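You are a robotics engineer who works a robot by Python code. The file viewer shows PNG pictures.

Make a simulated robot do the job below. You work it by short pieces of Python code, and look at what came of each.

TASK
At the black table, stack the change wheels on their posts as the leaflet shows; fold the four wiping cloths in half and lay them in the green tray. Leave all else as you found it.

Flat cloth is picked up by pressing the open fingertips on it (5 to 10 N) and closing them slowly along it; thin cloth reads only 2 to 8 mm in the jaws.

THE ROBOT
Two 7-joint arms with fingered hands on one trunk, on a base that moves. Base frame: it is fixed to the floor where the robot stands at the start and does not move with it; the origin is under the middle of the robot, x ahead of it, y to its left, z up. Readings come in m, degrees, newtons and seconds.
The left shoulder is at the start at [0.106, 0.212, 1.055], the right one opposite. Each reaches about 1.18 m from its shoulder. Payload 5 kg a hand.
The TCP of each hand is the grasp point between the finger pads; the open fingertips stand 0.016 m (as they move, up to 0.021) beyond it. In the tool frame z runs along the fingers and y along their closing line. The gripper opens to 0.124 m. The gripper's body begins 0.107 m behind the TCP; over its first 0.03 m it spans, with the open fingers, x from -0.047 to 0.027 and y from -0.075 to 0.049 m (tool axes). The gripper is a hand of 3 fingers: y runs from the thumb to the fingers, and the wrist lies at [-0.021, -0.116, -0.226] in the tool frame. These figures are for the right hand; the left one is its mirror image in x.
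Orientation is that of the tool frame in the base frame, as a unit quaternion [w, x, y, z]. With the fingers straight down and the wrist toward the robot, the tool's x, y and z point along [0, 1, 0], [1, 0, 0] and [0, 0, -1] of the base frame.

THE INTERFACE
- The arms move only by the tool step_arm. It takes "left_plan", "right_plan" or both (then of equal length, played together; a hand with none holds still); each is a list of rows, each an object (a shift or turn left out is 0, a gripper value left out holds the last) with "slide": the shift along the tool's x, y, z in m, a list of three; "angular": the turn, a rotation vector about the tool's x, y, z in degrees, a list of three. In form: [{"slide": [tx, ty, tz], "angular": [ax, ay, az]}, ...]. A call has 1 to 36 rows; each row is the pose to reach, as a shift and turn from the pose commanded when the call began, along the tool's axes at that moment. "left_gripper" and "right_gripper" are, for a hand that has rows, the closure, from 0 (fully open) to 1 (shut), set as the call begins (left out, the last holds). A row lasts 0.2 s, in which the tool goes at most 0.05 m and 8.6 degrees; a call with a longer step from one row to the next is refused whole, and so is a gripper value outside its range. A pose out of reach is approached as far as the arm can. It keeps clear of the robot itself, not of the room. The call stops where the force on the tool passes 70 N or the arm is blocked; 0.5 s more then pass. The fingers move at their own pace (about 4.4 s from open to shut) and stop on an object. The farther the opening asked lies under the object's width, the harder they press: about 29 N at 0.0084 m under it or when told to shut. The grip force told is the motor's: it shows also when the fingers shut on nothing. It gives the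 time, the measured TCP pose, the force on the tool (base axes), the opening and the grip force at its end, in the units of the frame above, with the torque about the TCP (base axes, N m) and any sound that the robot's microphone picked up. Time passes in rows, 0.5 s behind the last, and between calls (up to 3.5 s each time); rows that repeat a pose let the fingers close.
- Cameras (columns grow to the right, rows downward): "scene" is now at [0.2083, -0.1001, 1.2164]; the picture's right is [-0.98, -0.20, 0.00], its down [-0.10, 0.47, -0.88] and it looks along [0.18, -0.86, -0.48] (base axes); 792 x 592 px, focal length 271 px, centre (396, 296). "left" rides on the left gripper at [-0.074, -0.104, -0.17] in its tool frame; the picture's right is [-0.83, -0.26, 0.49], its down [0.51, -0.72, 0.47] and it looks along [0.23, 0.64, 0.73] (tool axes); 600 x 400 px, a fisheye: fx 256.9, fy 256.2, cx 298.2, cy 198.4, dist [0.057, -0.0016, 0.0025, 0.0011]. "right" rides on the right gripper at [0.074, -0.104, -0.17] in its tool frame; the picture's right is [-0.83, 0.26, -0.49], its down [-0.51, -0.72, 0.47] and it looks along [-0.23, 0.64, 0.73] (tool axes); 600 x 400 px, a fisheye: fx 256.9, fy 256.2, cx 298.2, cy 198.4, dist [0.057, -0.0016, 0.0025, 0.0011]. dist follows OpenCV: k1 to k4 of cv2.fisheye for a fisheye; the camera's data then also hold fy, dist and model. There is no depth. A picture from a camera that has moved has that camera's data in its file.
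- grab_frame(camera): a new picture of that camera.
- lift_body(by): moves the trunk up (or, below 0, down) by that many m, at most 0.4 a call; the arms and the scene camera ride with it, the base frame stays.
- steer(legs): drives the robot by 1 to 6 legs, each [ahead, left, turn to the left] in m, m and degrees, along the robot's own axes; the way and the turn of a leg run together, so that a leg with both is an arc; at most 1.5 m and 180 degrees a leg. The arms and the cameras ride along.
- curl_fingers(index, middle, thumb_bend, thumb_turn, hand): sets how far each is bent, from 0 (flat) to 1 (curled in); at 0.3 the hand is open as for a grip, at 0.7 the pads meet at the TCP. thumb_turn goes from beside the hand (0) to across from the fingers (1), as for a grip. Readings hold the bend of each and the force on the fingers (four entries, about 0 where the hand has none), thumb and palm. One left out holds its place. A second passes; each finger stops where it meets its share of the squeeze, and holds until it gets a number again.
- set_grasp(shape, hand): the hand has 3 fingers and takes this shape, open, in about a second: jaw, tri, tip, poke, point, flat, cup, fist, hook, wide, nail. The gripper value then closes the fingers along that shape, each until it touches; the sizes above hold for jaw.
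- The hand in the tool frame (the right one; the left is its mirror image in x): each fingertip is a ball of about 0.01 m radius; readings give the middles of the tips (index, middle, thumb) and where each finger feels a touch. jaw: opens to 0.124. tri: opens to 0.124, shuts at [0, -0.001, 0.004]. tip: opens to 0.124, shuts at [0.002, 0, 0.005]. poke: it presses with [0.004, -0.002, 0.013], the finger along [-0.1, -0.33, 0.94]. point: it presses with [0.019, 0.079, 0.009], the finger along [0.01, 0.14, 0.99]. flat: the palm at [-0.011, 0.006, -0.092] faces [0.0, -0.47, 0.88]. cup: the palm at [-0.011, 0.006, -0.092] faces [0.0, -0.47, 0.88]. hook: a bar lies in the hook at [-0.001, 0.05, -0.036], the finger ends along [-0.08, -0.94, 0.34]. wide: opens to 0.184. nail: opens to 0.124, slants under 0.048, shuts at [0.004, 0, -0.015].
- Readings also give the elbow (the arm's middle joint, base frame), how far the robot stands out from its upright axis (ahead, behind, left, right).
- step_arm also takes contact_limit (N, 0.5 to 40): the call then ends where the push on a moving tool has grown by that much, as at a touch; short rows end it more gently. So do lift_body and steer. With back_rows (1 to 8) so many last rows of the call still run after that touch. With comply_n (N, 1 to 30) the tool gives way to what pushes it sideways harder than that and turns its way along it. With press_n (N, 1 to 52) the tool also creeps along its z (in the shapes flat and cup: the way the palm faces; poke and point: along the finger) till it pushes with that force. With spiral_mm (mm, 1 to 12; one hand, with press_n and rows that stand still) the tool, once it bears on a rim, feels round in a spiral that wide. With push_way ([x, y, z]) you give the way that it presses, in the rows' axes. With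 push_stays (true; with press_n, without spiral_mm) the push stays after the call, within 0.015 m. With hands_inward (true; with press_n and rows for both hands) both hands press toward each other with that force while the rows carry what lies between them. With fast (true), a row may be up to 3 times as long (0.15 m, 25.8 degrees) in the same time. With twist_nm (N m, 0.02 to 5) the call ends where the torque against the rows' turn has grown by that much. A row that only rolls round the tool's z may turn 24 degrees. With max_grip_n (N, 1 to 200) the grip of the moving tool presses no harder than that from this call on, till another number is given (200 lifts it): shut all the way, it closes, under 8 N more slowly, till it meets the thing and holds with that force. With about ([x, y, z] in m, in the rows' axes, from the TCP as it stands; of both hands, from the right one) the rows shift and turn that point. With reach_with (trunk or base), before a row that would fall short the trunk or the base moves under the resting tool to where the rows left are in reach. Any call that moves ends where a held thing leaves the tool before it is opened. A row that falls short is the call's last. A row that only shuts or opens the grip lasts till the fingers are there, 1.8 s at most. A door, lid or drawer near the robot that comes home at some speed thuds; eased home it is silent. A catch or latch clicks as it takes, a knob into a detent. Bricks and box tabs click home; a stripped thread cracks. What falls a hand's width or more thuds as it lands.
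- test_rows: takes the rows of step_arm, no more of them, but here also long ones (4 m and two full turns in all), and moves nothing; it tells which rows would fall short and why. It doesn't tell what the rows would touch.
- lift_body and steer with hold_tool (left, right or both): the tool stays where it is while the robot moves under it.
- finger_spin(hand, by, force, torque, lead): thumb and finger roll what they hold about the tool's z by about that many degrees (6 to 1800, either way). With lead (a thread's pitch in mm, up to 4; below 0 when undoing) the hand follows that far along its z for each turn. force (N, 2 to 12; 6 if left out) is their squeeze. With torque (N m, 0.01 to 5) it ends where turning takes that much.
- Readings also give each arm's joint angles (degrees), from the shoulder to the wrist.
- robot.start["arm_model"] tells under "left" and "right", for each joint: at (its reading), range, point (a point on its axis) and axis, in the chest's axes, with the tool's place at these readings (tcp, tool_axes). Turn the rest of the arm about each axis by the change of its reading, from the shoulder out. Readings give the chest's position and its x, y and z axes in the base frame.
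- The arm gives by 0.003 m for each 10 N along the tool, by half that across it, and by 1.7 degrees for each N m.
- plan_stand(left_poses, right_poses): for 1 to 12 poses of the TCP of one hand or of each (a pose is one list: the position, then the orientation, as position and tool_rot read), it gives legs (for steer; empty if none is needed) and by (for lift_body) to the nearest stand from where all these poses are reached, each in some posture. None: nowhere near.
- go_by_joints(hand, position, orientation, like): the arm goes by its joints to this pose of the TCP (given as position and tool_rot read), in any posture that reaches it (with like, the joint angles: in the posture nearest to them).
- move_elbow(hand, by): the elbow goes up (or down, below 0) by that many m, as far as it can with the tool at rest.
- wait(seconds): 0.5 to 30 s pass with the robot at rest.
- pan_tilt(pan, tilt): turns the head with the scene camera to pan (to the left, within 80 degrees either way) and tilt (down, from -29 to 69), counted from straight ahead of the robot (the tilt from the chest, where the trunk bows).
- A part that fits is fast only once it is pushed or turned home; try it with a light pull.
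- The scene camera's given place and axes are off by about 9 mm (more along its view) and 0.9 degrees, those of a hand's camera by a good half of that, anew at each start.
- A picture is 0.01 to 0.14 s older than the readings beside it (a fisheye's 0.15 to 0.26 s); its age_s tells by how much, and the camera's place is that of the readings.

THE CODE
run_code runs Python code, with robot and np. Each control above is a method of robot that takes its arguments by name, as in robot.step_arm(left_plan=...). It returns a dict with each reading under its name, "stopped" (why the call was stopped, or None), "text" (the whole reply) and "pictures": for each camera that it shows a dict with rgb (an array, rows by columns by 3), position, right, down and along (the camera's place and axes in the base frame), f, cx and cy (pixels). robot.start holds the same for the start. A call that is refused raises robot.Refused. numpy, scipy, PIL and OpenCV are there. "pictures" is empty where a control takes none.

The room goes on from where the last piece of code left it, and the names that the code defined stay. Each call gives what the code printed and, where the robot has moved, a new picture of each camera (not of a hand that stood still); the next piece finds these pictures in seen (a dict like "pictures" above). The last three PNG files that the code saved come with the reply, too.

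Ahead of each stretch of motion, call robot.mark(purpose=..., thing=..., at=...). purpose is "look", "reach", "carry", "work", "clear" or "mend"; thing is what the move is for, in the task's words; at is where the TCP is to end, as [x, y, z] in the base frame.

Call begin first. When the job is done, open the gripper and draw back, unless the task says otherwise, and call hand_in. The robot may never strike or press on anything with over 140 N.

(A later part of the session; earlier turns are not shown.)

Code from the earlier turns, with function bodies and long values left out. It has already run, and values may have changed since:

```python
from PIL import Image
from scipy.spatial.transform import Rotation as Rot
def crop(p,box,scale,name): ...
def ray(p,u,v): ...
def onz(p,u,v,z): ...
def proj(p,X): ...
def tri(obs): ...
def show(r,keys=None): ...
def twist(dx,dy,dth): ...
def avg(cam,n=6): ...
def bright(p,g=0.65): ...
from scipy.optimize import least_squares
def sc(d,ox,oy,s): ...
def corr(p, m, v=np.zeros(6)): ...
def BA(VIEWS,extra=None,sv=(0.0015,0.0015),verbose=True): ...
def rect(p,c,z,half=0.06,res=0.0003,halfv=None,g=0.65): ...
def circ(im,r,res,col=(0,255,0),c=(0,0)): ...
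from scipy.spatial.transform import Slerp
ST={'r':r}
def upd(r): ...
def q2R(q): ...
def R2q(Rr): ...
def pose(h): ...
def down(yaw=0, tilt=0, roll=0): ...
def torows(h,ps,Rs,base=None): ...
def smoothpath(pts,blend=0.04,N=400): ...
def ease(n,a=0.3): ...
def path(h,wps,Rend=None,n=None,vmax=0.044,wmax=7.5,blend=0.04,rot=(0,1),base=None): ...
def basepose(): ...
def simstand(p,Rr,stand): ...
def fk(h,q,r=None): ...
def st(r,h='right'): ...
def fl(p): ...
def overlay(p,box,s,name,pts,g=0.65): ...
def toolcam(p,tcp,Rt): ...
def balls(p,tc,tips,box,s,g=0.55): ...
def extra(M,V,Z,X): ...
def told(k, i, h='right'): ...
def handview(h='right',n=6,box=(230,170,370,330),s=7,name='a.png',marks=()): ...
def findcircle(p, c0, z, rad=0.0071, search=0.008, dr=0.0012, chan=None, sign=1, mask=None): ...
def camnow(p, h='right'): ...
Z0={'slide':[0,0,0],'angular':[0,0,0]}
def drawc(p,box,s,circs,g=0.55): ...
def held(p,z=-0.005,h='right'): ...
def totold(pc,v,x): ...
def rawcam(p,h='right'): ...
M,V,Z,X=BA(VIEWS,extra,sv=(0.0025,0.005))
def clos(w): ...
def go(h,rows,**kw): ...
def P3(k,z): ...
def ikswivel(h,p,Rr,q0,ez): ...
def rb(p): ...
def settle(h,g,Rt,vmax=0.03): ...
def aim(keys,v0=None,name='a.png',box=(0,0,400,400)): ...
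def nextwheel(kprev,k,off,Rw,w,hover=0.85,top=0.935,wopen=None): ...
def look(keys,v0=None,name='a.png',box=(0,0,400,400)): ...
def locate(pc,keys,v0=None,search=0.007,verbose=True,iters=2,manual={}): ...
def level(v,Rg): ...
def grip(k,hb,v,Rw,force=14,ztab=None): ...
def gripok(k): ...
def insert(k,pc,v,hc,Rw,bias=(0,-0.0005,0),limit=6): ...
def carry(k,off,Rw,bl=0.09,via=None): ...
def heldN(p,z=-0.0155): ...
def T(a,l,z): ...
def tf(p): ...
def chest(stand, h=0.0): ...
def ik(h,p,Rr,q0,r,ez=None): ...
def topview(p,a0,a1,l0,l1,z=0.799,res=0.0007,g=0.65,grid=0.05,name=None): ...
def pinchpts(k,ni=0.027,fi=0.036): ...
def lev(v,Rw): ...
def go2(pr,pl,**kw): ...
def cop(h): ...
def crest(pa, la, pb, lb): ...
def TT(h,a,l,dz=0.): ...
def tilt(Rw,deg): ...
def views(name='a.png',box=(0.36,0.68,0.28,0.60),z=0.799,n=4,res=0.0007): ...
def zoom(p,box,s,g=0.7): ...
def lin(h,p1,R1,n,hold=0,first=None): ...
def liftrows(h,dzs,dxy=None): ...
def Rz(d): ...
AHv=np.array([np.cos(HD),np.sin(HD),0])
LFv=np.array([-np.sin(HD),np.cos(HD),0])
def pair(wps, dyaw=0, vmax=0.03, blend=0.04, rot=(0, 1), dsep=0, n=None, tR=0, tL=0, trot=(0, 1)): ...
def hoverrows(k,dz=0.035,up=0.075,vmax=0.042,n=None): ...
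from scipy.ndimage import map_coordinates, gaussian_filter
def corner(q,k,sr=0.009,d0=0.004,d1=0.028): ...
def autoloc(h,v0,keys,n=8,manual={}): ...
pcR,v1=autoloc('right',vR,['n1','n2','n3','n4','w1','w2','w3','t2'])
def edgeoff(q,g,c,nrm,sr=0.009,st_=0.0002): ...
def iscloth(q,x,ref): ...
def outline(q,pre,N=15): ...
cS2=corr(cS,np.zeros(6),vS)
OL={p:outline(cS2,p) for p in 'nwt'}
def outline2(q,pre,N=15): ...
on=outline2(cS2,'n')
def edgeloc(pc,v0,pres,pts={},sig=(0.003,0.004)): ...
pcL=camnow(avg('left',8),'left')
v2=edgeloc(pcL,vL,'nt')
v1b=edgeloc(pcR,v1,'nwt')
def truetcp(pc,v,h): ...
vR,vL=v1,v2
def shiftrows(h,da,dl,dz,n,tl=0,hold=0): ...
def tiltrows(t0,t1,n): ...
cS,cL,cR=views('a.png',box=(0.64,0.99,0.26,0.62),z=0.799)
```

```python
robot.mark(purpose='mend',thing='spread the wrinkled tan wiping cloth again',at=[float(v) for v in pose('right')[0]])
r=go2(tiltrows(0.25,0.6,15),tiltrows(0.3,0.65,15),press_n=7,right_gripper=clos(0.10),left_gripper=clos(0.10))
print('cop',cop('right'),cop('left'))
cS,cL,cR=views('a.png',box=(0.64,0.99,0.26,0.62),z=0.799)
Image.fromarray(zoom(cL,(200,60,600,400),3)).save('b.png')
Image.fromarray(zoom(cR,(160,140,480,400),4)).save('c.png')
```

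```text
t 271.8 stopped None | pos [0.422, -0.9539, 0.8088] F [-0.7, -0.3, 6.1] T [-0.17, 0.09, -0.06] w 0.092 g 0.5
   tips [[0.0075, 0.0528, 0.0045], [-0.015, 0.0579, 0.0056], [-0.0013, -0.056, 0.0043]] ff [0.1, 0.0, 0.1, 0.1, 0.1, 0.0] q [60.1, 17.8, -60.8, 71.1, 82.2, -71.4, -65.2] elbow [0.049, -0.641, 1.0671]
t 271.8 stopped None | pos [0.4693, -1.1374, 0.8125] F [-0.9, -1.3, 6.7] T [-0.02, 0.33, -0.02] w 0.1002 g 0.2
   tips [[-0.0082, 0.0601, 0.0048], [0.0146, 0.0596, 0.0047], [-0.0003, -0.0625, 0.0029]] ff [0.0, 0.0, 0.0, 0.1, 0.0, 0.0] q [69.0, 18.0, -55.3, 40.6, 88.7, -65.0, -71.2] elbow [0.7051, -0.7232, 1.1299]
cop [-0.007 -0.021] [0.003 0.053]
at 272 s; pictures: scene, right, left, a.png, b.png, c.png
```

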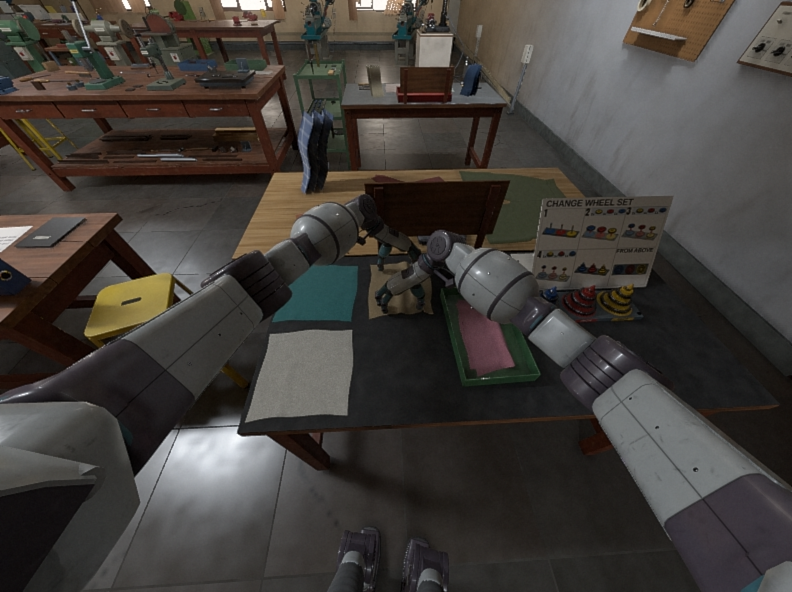

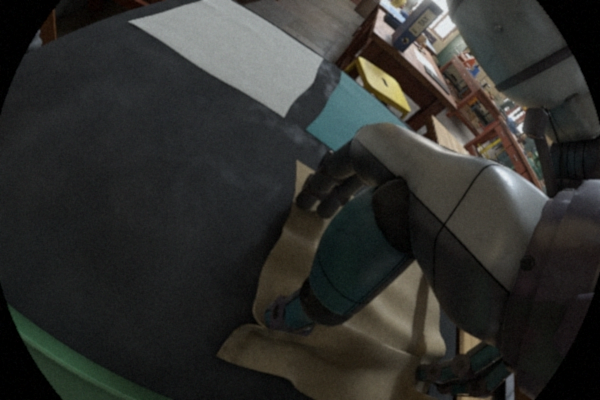

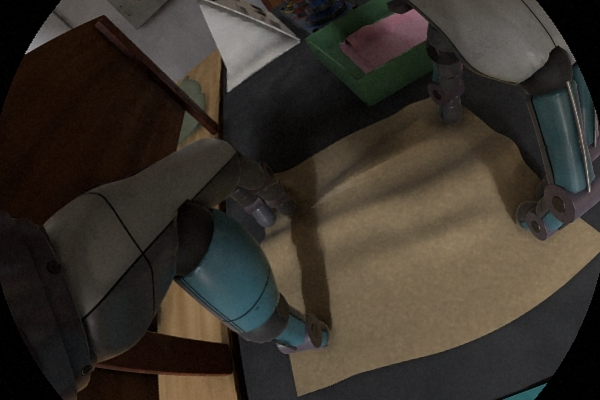

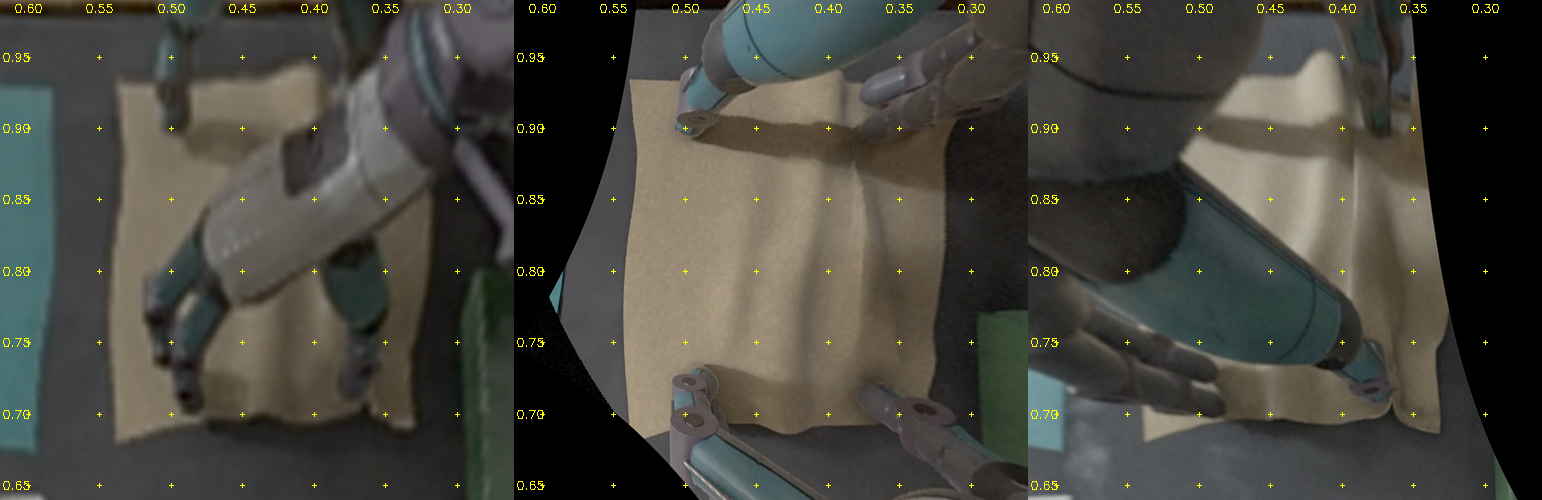

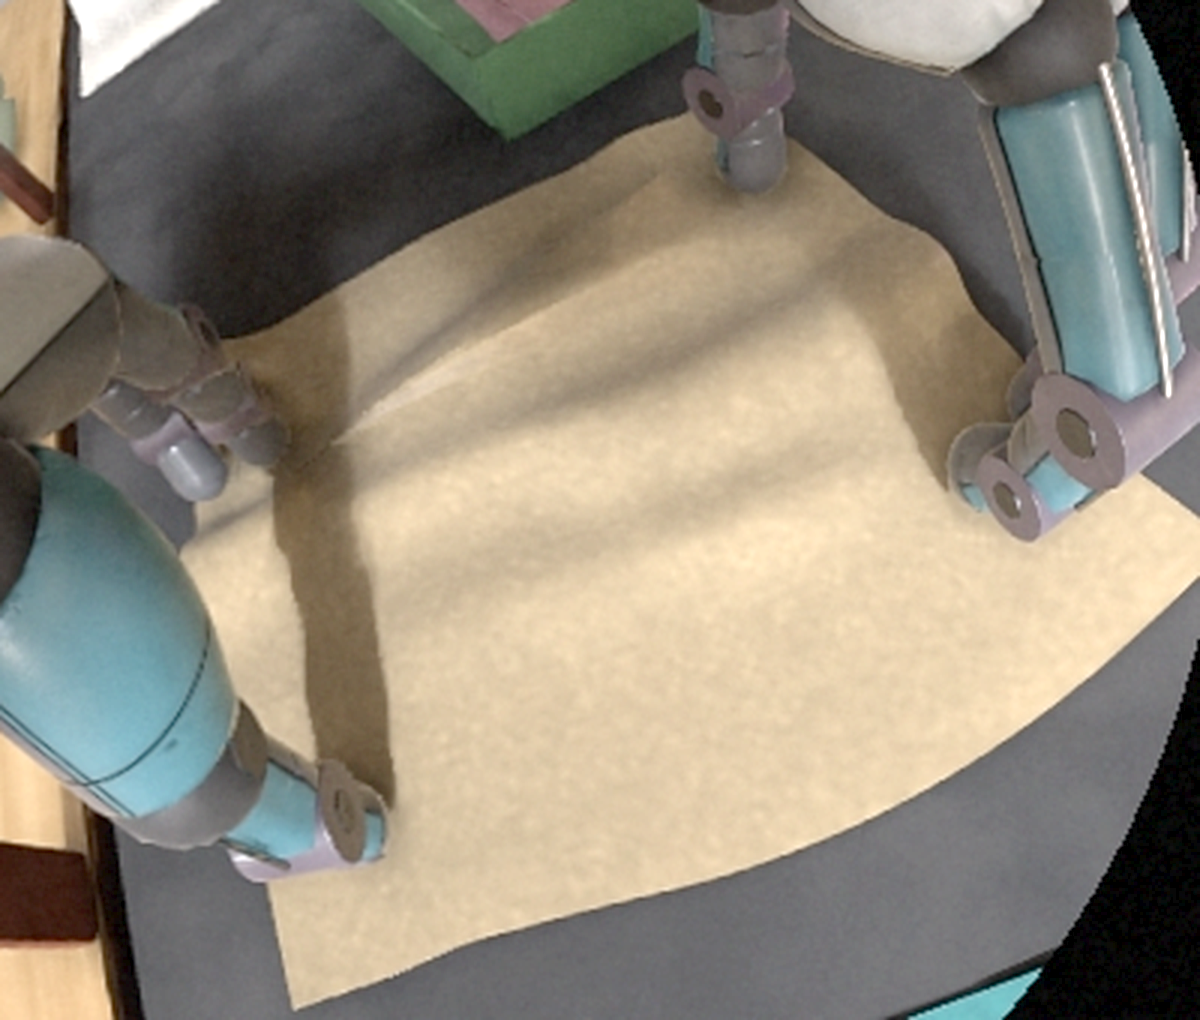

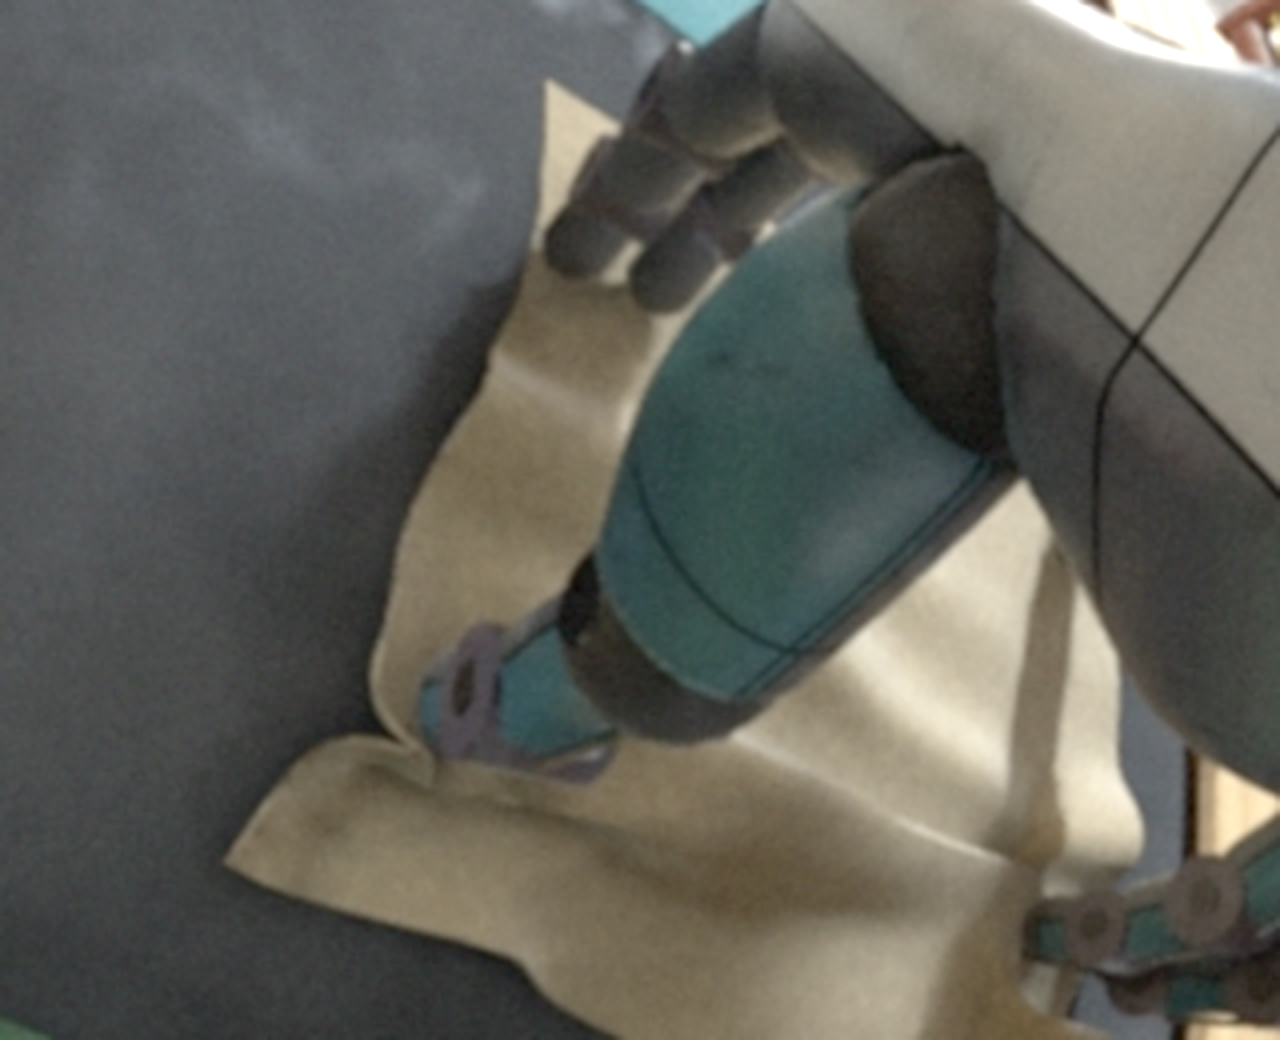

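```python
def dragrows(h,dl,tl,up,n=7,pre=2,da=0):
    p0,R0=pose(h); ps=[];Rs=[]
    for i in range(1,pre+1): ps.append(p0+[0,0,up*i/pre]); Rs.append(tilt(R0,tl*i/pre))
    for s in ease(n): ps.append(p0+[0,0,up]+(dl*LFv+da*AHv)*s); Rs.append(tilt(R0,tl))
    return torows(h,ps,Rs)
robot.mark(purpose='mend',thing='smooth the tan wiping cloth',at=[float(v) for v in pose('right')[0]+0.038*LFv])
r=go2(dragrows('right',0.038,3,0.003),dragrows('left',0.028,-3.5,0.0035),press_n=4)
print('cop',cop('right'),cop('left'))
cS,cL,cR=views('a.png',box=(0.64,0.99,0.26,0.62),z=0.799)
Image.fromarray(zoom(cL,(200,60,600,400),3)).save('b.png')
Image.fromarray(zoom(cR,(160,140,480,400),4)).save('c.png')
```

```text
t 274.5 stopped None | pos [0.4575, -0.9485, 0.8109] F [-4.0, -0.1, 5.2] T [-0.16, -0.28, -0.13] w 0.1001 g 0.1
   tips [[0.008, 0.0606, 0.004], [-0.0147, 0.0598, 0.0035], [0.0007, -0.0611, 0.0046]] ff [0.0, 0.0, 0.0, 0.0, 0.1, 0.0] q [61.0, 14.9, -62.8, 71.5, 78.3, -71.4, -60.5] elbow [0.073, -0.651, 1.069]
t 274.5 stopped None | pos [0.4969, -1.1329, 0.8154] F [-1.3, -0.6, 2.7] T [0.15, -0.19, -0.05] w 0.0803 g 0.6
   tips [[-0.009, 0.0498, 0.0047], [0.0152, 0.049, 0.0051], [-0.0002, -0.0501, 0.0046]] ff [0.0, 0.0, 0.1, 0.0, 0.0, 0.1] q [67.2, 21.0, -52.6, 43.0, 90.7, -65.9, -73.6] elbow [0.7309, -0.7119, 1.122]
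cop [-0.021  0.056] [-0.017 -0.071]
at 275 s; pictures: scene, right, left, a.png, b.png, c.png
```

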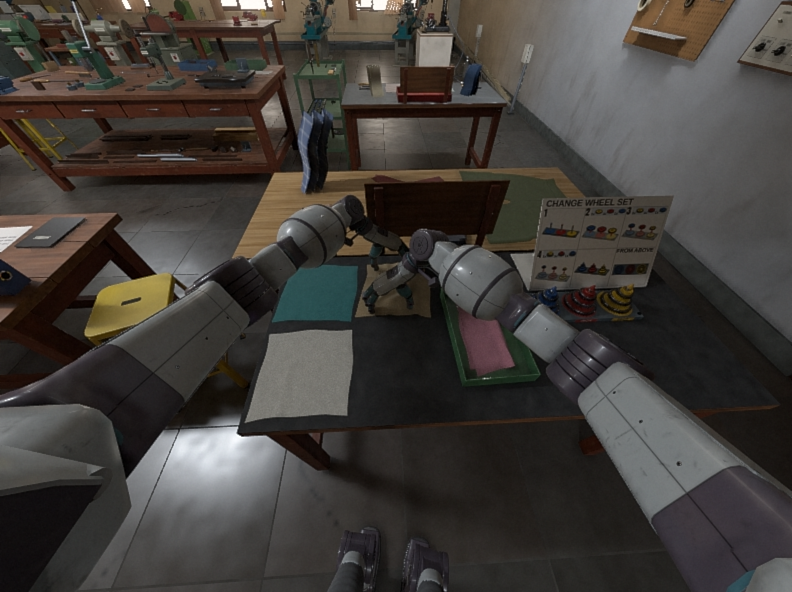

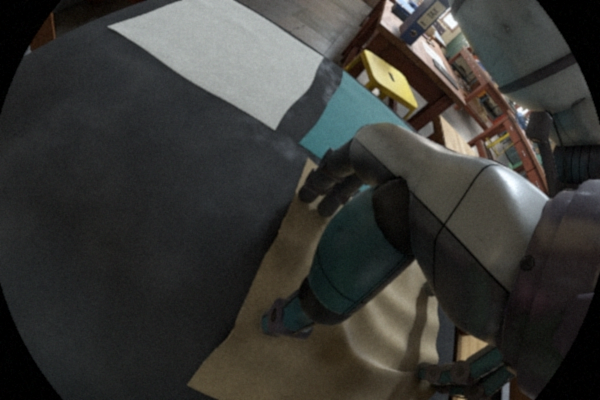

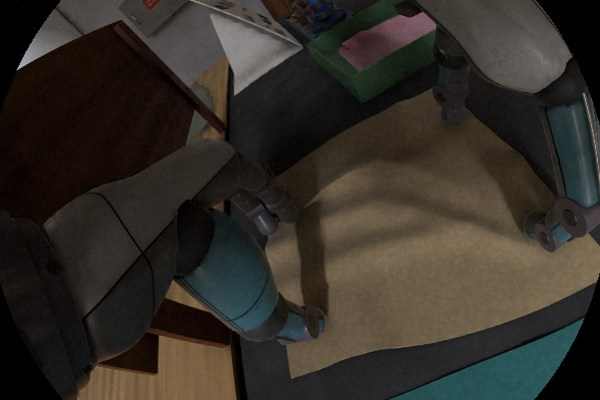

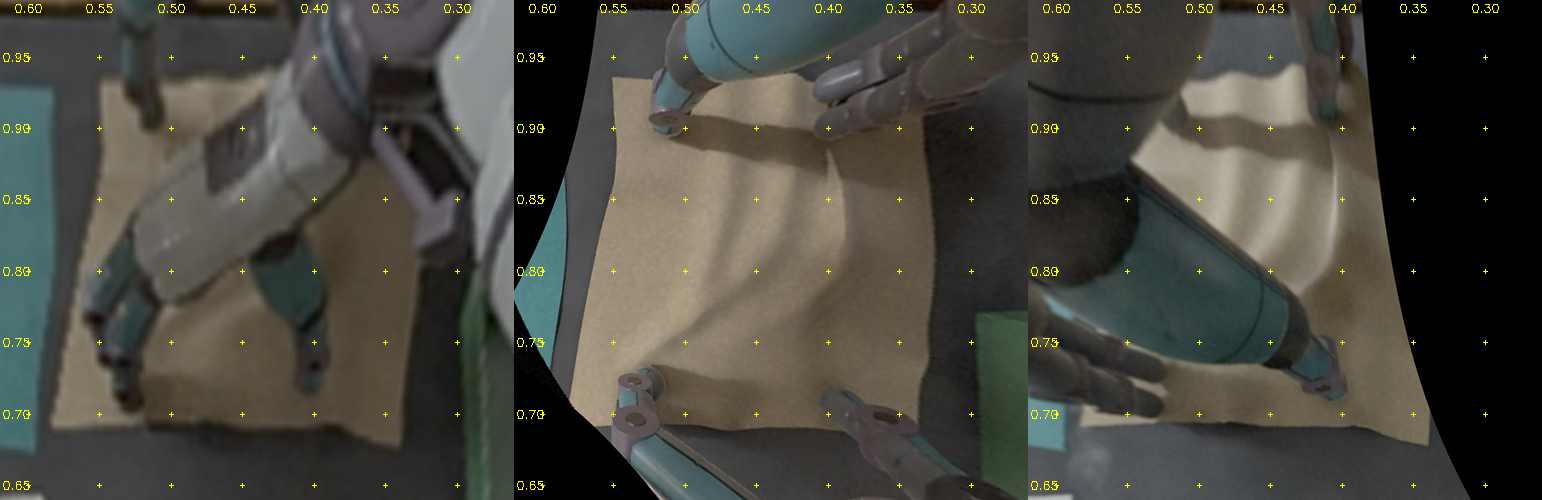

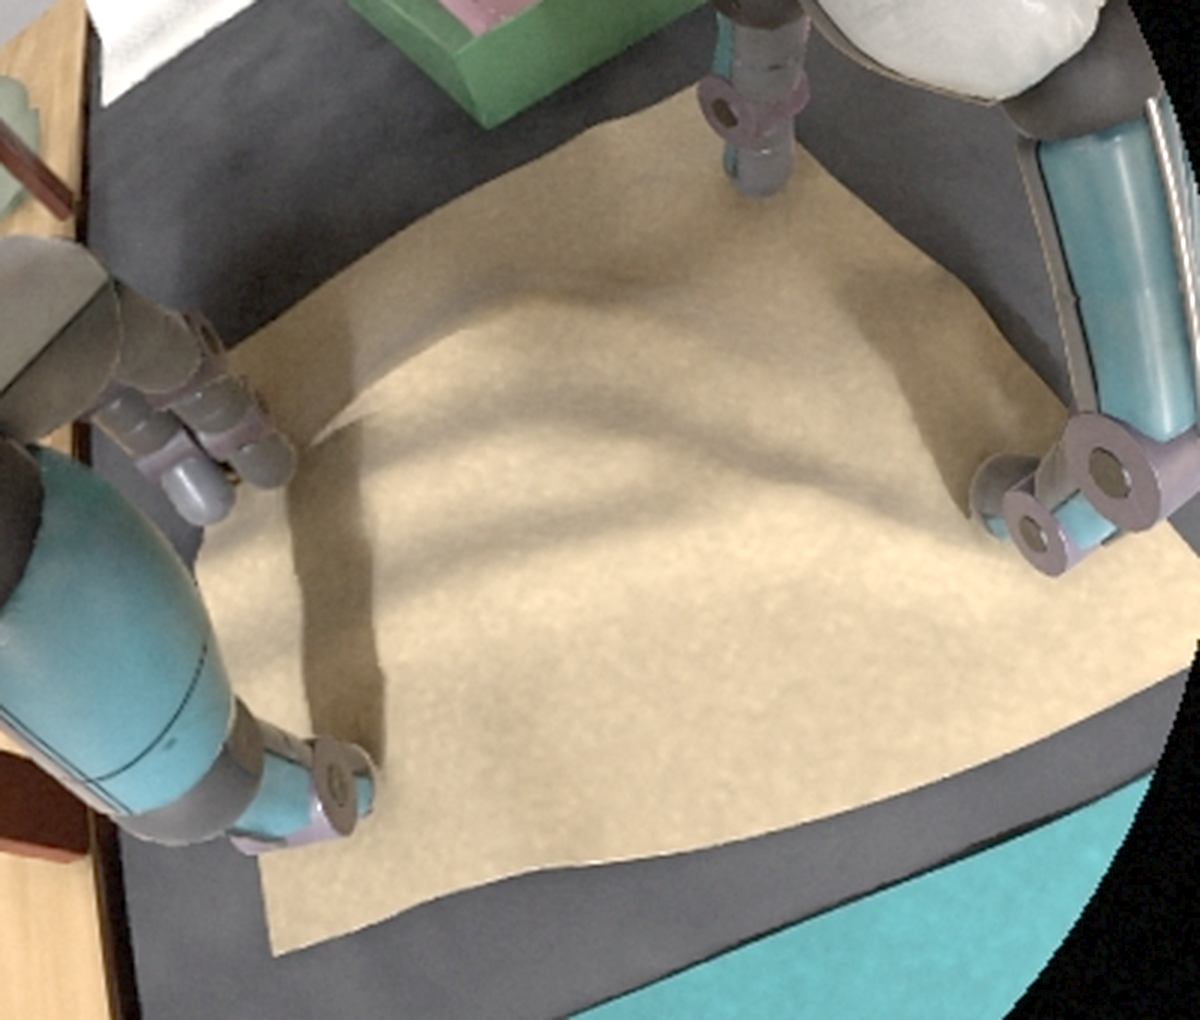

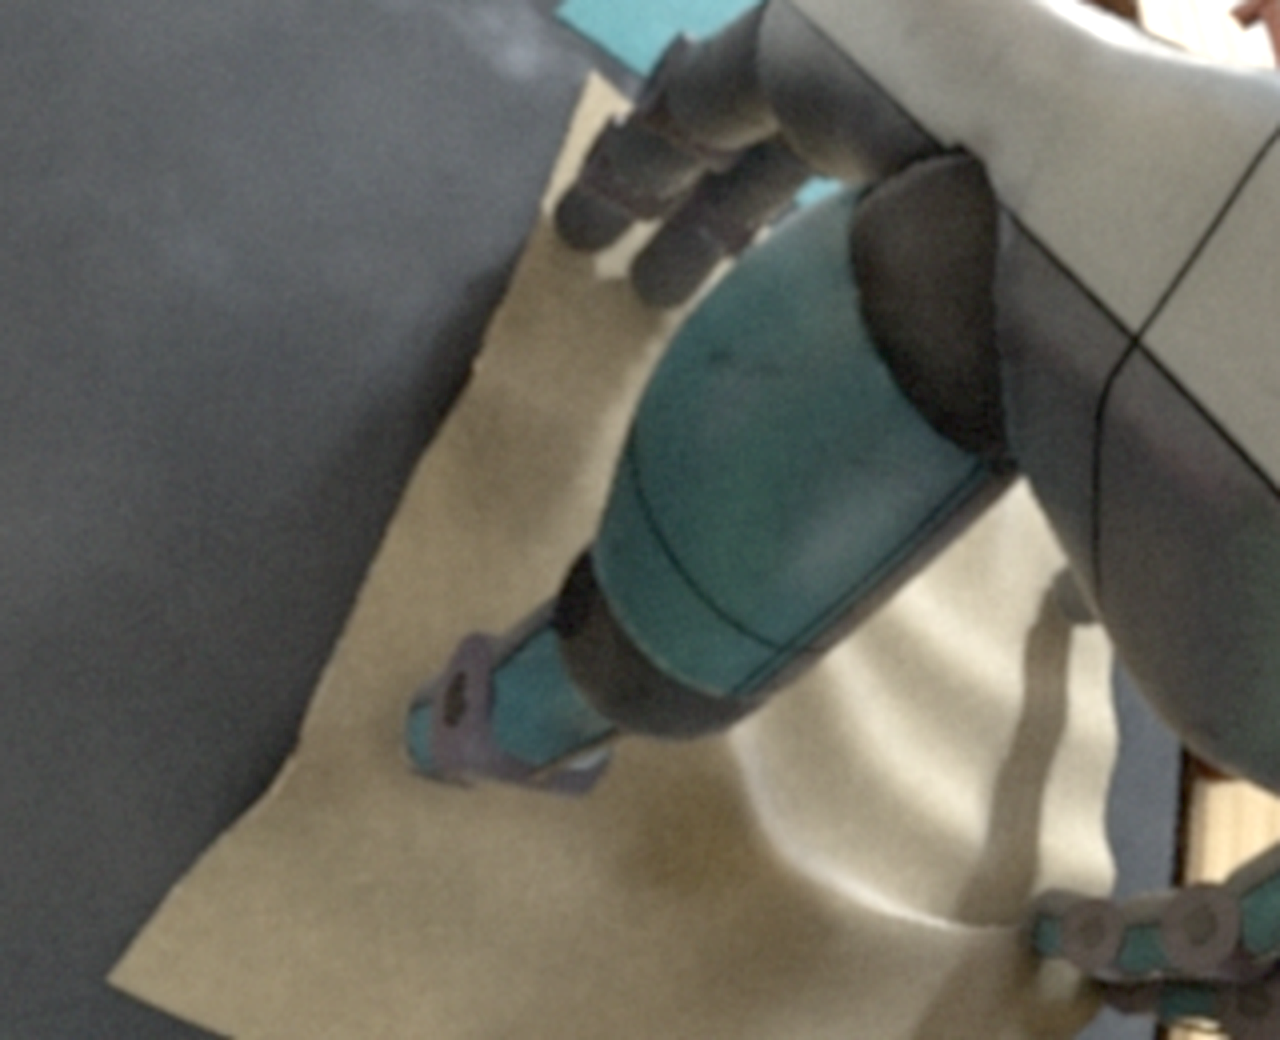

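```python
def tru(h):
    pc=camnow({'rgb':None},h); return tf(truetcp(pc,vR if h=='right' else vL,h))
print(tru('right'),tru('left'))
def hop(h,a,l,dyaw,up=0.016,end=0.001,n=10,tl=0):
    p0,R0=pose(h); t=tru(h); d=(a-t[0])*AHv+(l-t[1])*LFv; R1=tilt(Rz(dyaw)*R0,tl); sl=Slerp([0,1],Rot.concatenate([R0,R1]))
    u=np.arange(1,n+1)/n; s=np.clip((u-0.12)/0.7,0,1); s=s*s*(3-2*s); z=up*np.clip(np.minimum(u/0.25,(1-u)/0.3),0,1); z=up*np.sin(z/up*np.pi/2)+end*u
    return torows(h,[p0+d*k+[0,0,zz] for k,zz in zip(s,z)],sl(s)),p0+d
pr,eR=hop('right',0.718,0.456,-4.0); pl,eL=hop('left',0.902,0.434,-2.5)
robot.mark(purpose='reach',thing='middle of the tan wiping cloth',at=[float(v) for v in eR])
r=go2(pr,pl,right_gripper=clos(0.05),left_gripper=clos(0.05))
print(tru('right'),tru('left'))
cS,cL,cR=views('a.png',box=(0.64,0.99,0.26,0.62),z=0.799)
Image.fromarray(zoom(cL,(200,60,600,400),3)).save('b.png')
Image.fromarray(zoom(cR,(160,140,480,400),4)).save('c.png')
```

```text
[0.71292136 0.46856693 0.81720273] [0.90208332 0.46230672 0.8187732 ]
t 275.6 stopped stopped in row 3 (left hand): the held thing left the tool; the commanded pose is now the measured one | pos [0.4576, -0.9497, 0.8245] F [-0.4, 0.5, 0.0] T [-0.12, -0.03, -0.07] w 0.0559 g 0.7
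   tips [[0.0085, 0.0357, 0.005], [-0.0146, 0.0377, 0.0049], [-0.0002, -0.0377, 0.0044]] ff [0.0, 0.1, 0.0, 0.0, 0.0, 0.1] q [61.6, 15.2, -62.5, 73.0, 78.0, -72.2, -58.8] elbow [0.0701, -0.6531, 1.0732]
   extra {'stopped in row 3 (left hand)': 'the held thing left the tool; the commanded pose is now the measured one'}
t 275.6 stopped stopped in row 3 (left hand): the held thing left the tool; the commanded pose is now the measured one | pos [0.4955, -1.133, 0.8288] F [0.1, -0.4, 0.4] T [0.1, -0.04, -0.03] w 0.043 g 0.1
   tips [[-0.0092, 0.0335, 0.0051], [0.0151, 0.0351, 0.0045], [-0.0005, -0.0339, 0.0029]] ff [0.0, 0.1, 0.0, 0.0, 0.0, 0.1] q [67.7, 21.5, -52.4, 44.4, 90.5, -67.2, -72.4] elbow [0.7349, -0.7129, 1.1259]
   extra {'stopped in row 3 (left hand)': 'the held thing left the tool; the commanded pose is now the measured one'}
[0.71415525 0.46849262 0.83080661] [0.90197798 0.46089221 0.83216245]
at 276 s; pictures: scene, right, left, a.png, b.png, c.png
```

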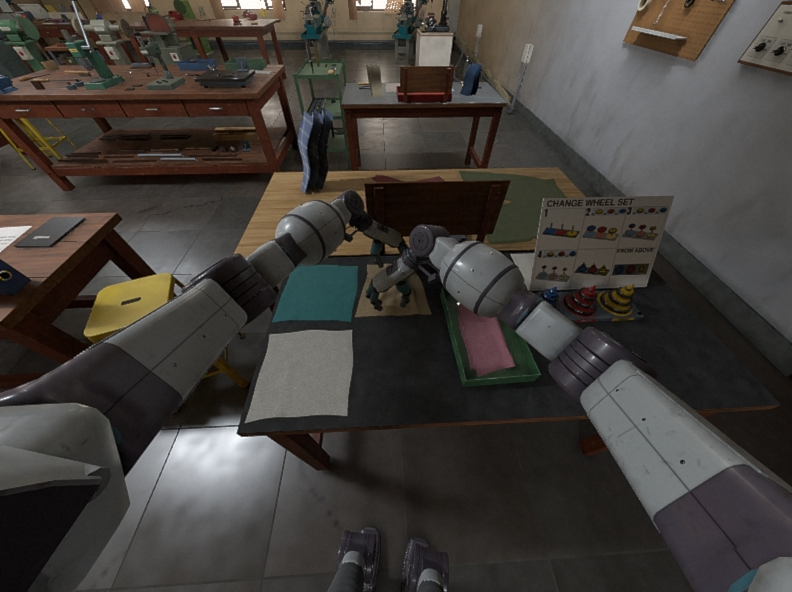

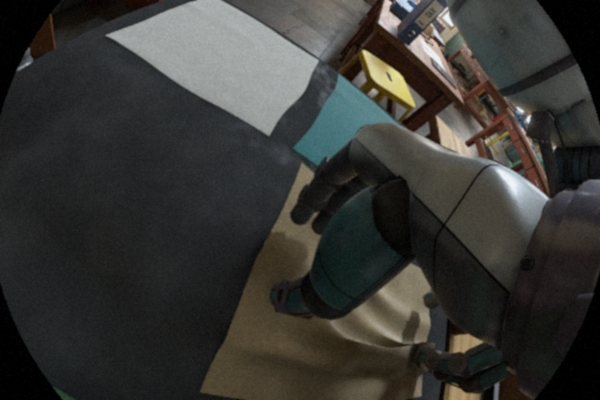

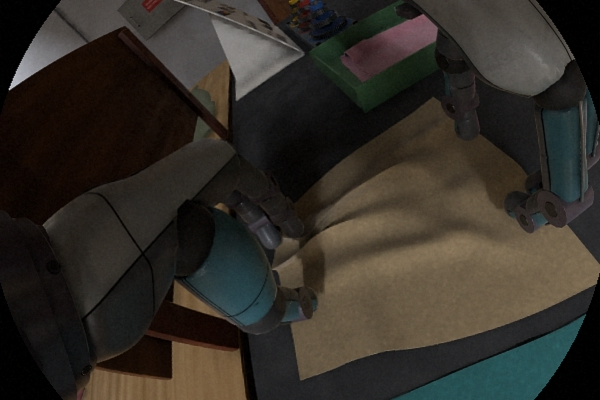

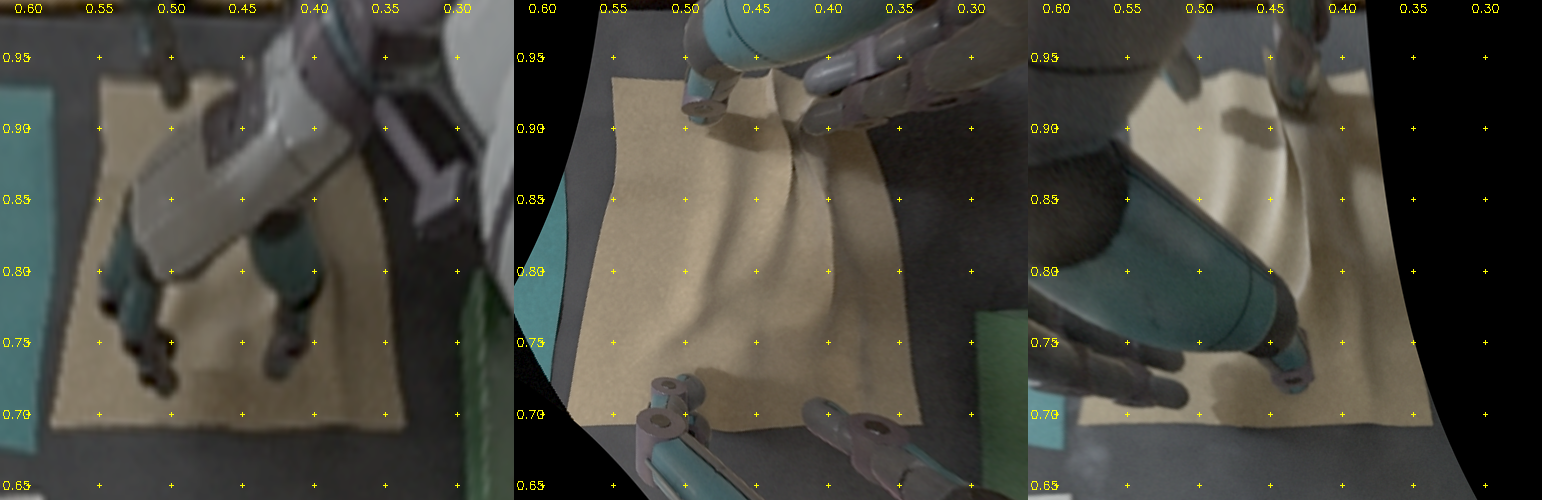

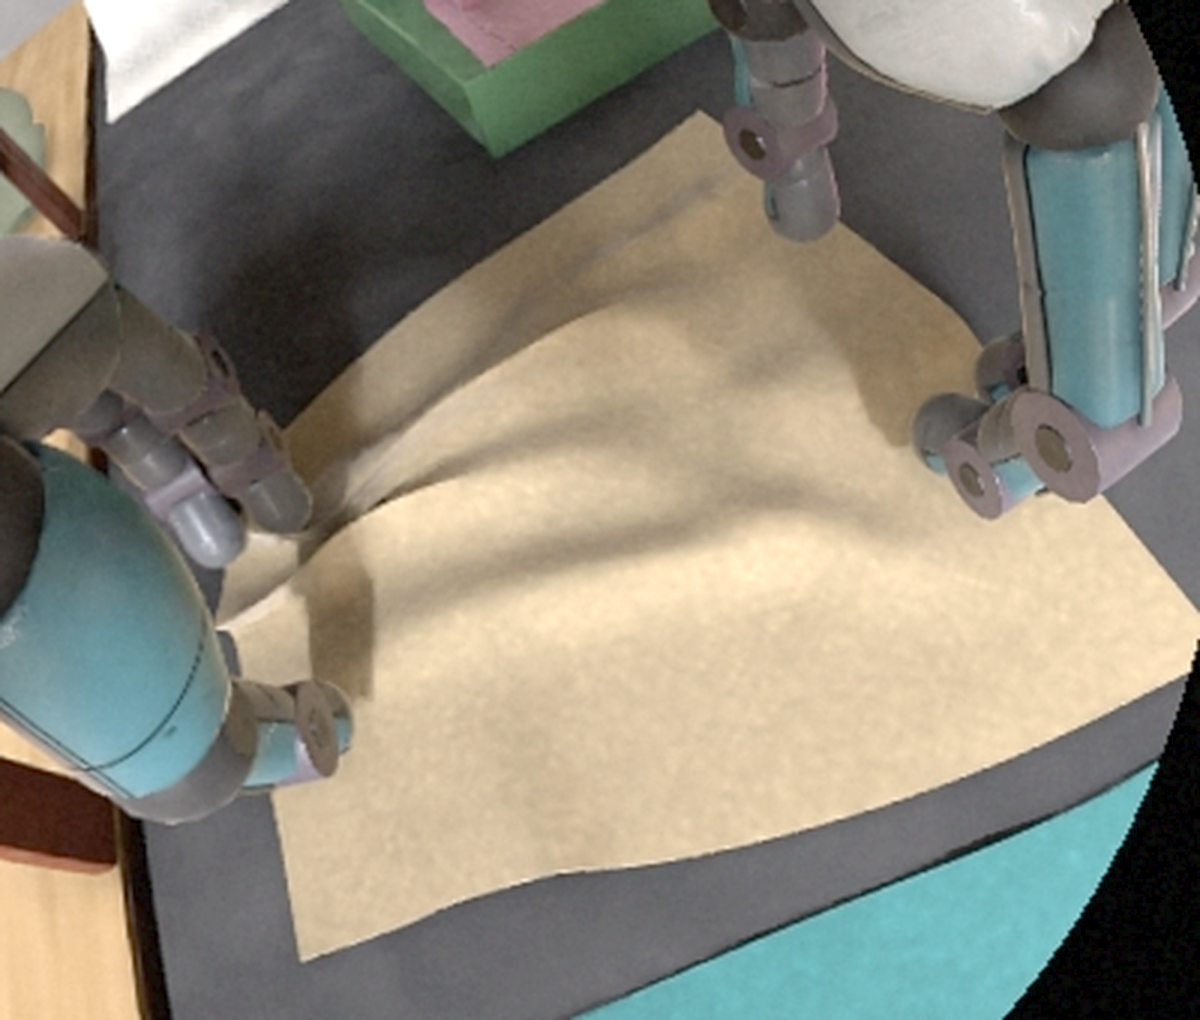

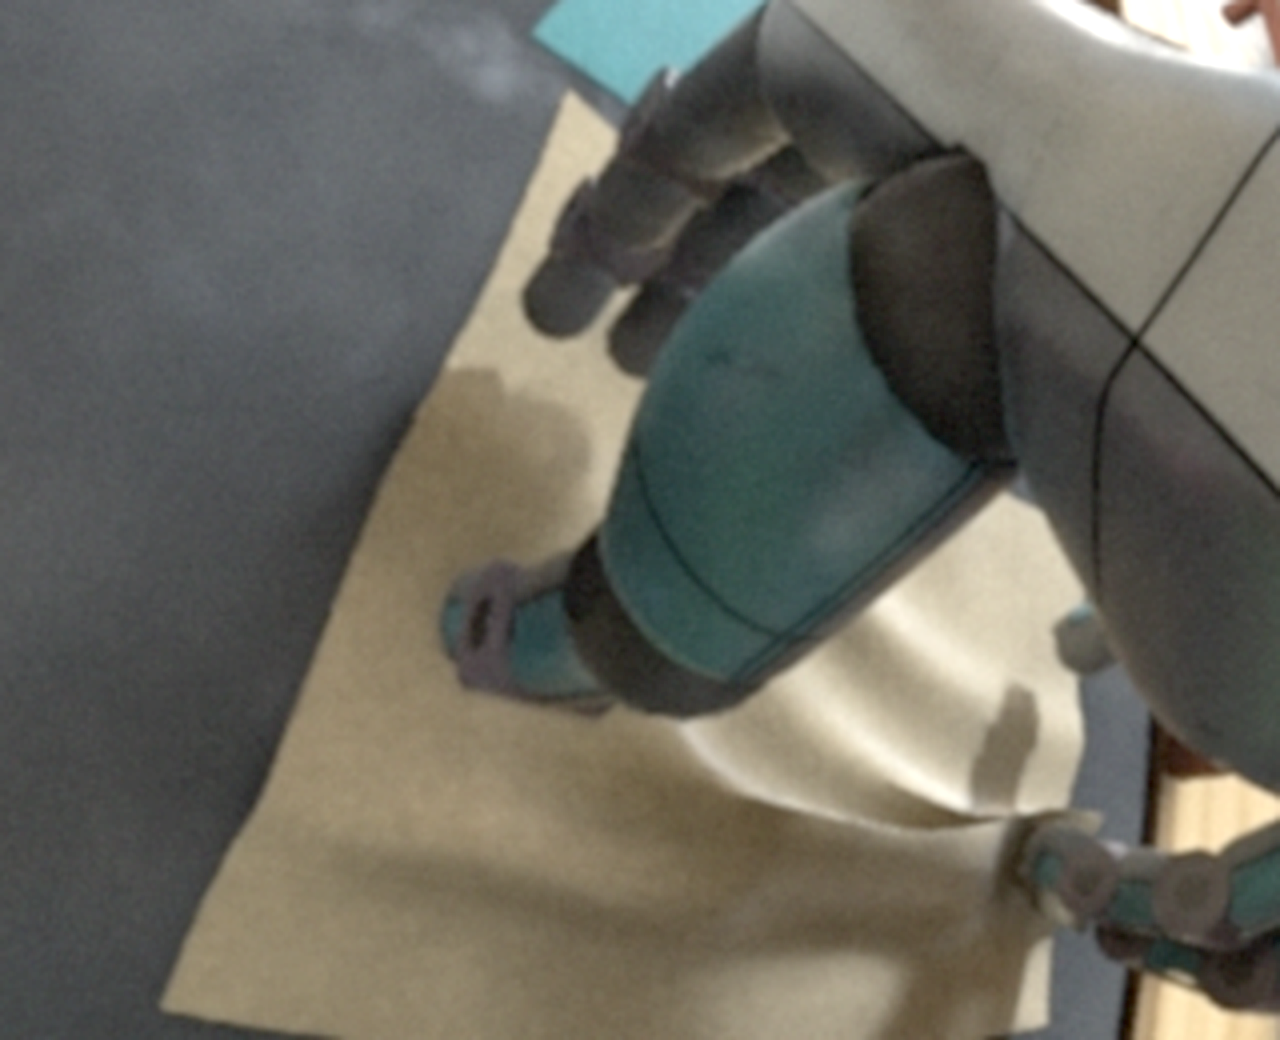

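```python
cL8=corr(camnow(avg('left',12),'left'),np.zeros(6),vL); cR8=corr(camnow(avg('right',12),'right'),np.zeros(6),vR)
Image.fromarray(zoom(cL8,(230,170,380,320),8)).save('a.png')
Image.fromarray(zoom(cR8,(370,280,500,400),9)).save('b.png')
print(ST['r']['text'][-1500:])
```

```text
8288]
left_tool_rot: [0.017, 0.764, -0.645, -0.021]
left_contact_force: [0.1, -0.4, 0.4]
left_ft_torque: [0.1, -0.04, -0.03]
left_width: 0.043
left_grip_force: 0.1
left_shape: jaw
left_bend: [0.55, 0.54, 0.57, 1.0]
left_finger forces: [0.0, 0.1, 0.0, 0.0, 0.0, 0.1]
left_fingertips: [[-0.0092, 0.0335, 0.0051], [0.0151, 0.0351, 0.0045], [-0.0005, -0.0339, 0.0029]]
left_joint angles: [67.7, 21.5, -52.4, 44.4, 90.5, -67.2, -72.4]
left_elbow: [0.7349, -0.7129, 1.1259]
right_position: [0.4576, -0.9497, 0.8245]
right_tool_rot: [-0.021, 0.649, 0.76, -0.019]
right_contact_force: [-0.4, 0.5, 0.0]
right_ft_torque: [-0.12, -0.03, -0.07]
right_width: 0.0559
right_grip_force: 0.7
right_shape: jaw
right_bend: [0.53, 0.52, 0.49, 1.0]
right_finger forces: [0.0, 0.1, 0.0, 0.0, 0.0, 0.1]
right_fingertips: [[0.0085, 0.0357, 0.005], [-0.0146, 0.0377, 0.0049], [-0.0002, -0.0377, 0.0044]]
right_joint angles: [61.6, 15.2, -62.5, 73.0, 78.0, -72.2, -58.8]
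right_elbow: [0.0701, -0.6531, 1.0732]
left joints allow a turn about the tool's z of: [20.0, -80.0]
right joints allow a turn about the tool's z of: [150.0, -110.0]
trunk travel left (down, up): [-0.544, 0.02]
robot x, y, heading: [0.3984, -0.2815, -93.2]
stands out: [0.9, 0.26, 0.45, 0.4]
chest position: [0.3994, -0.2819, 1.3651]
chest axes: [[-0.0588, -0.9783, -0.1987], [0.9982, -0.06, 0.0], [-0.012, -0.1983, 0.9801]]
head pan, tilt: [8.9, 49.9]
stopped in row 3 (left hand): the held thing left the tool; the commanded pose is now the measured one
at 276 s; pictures: a.png, b.png
```

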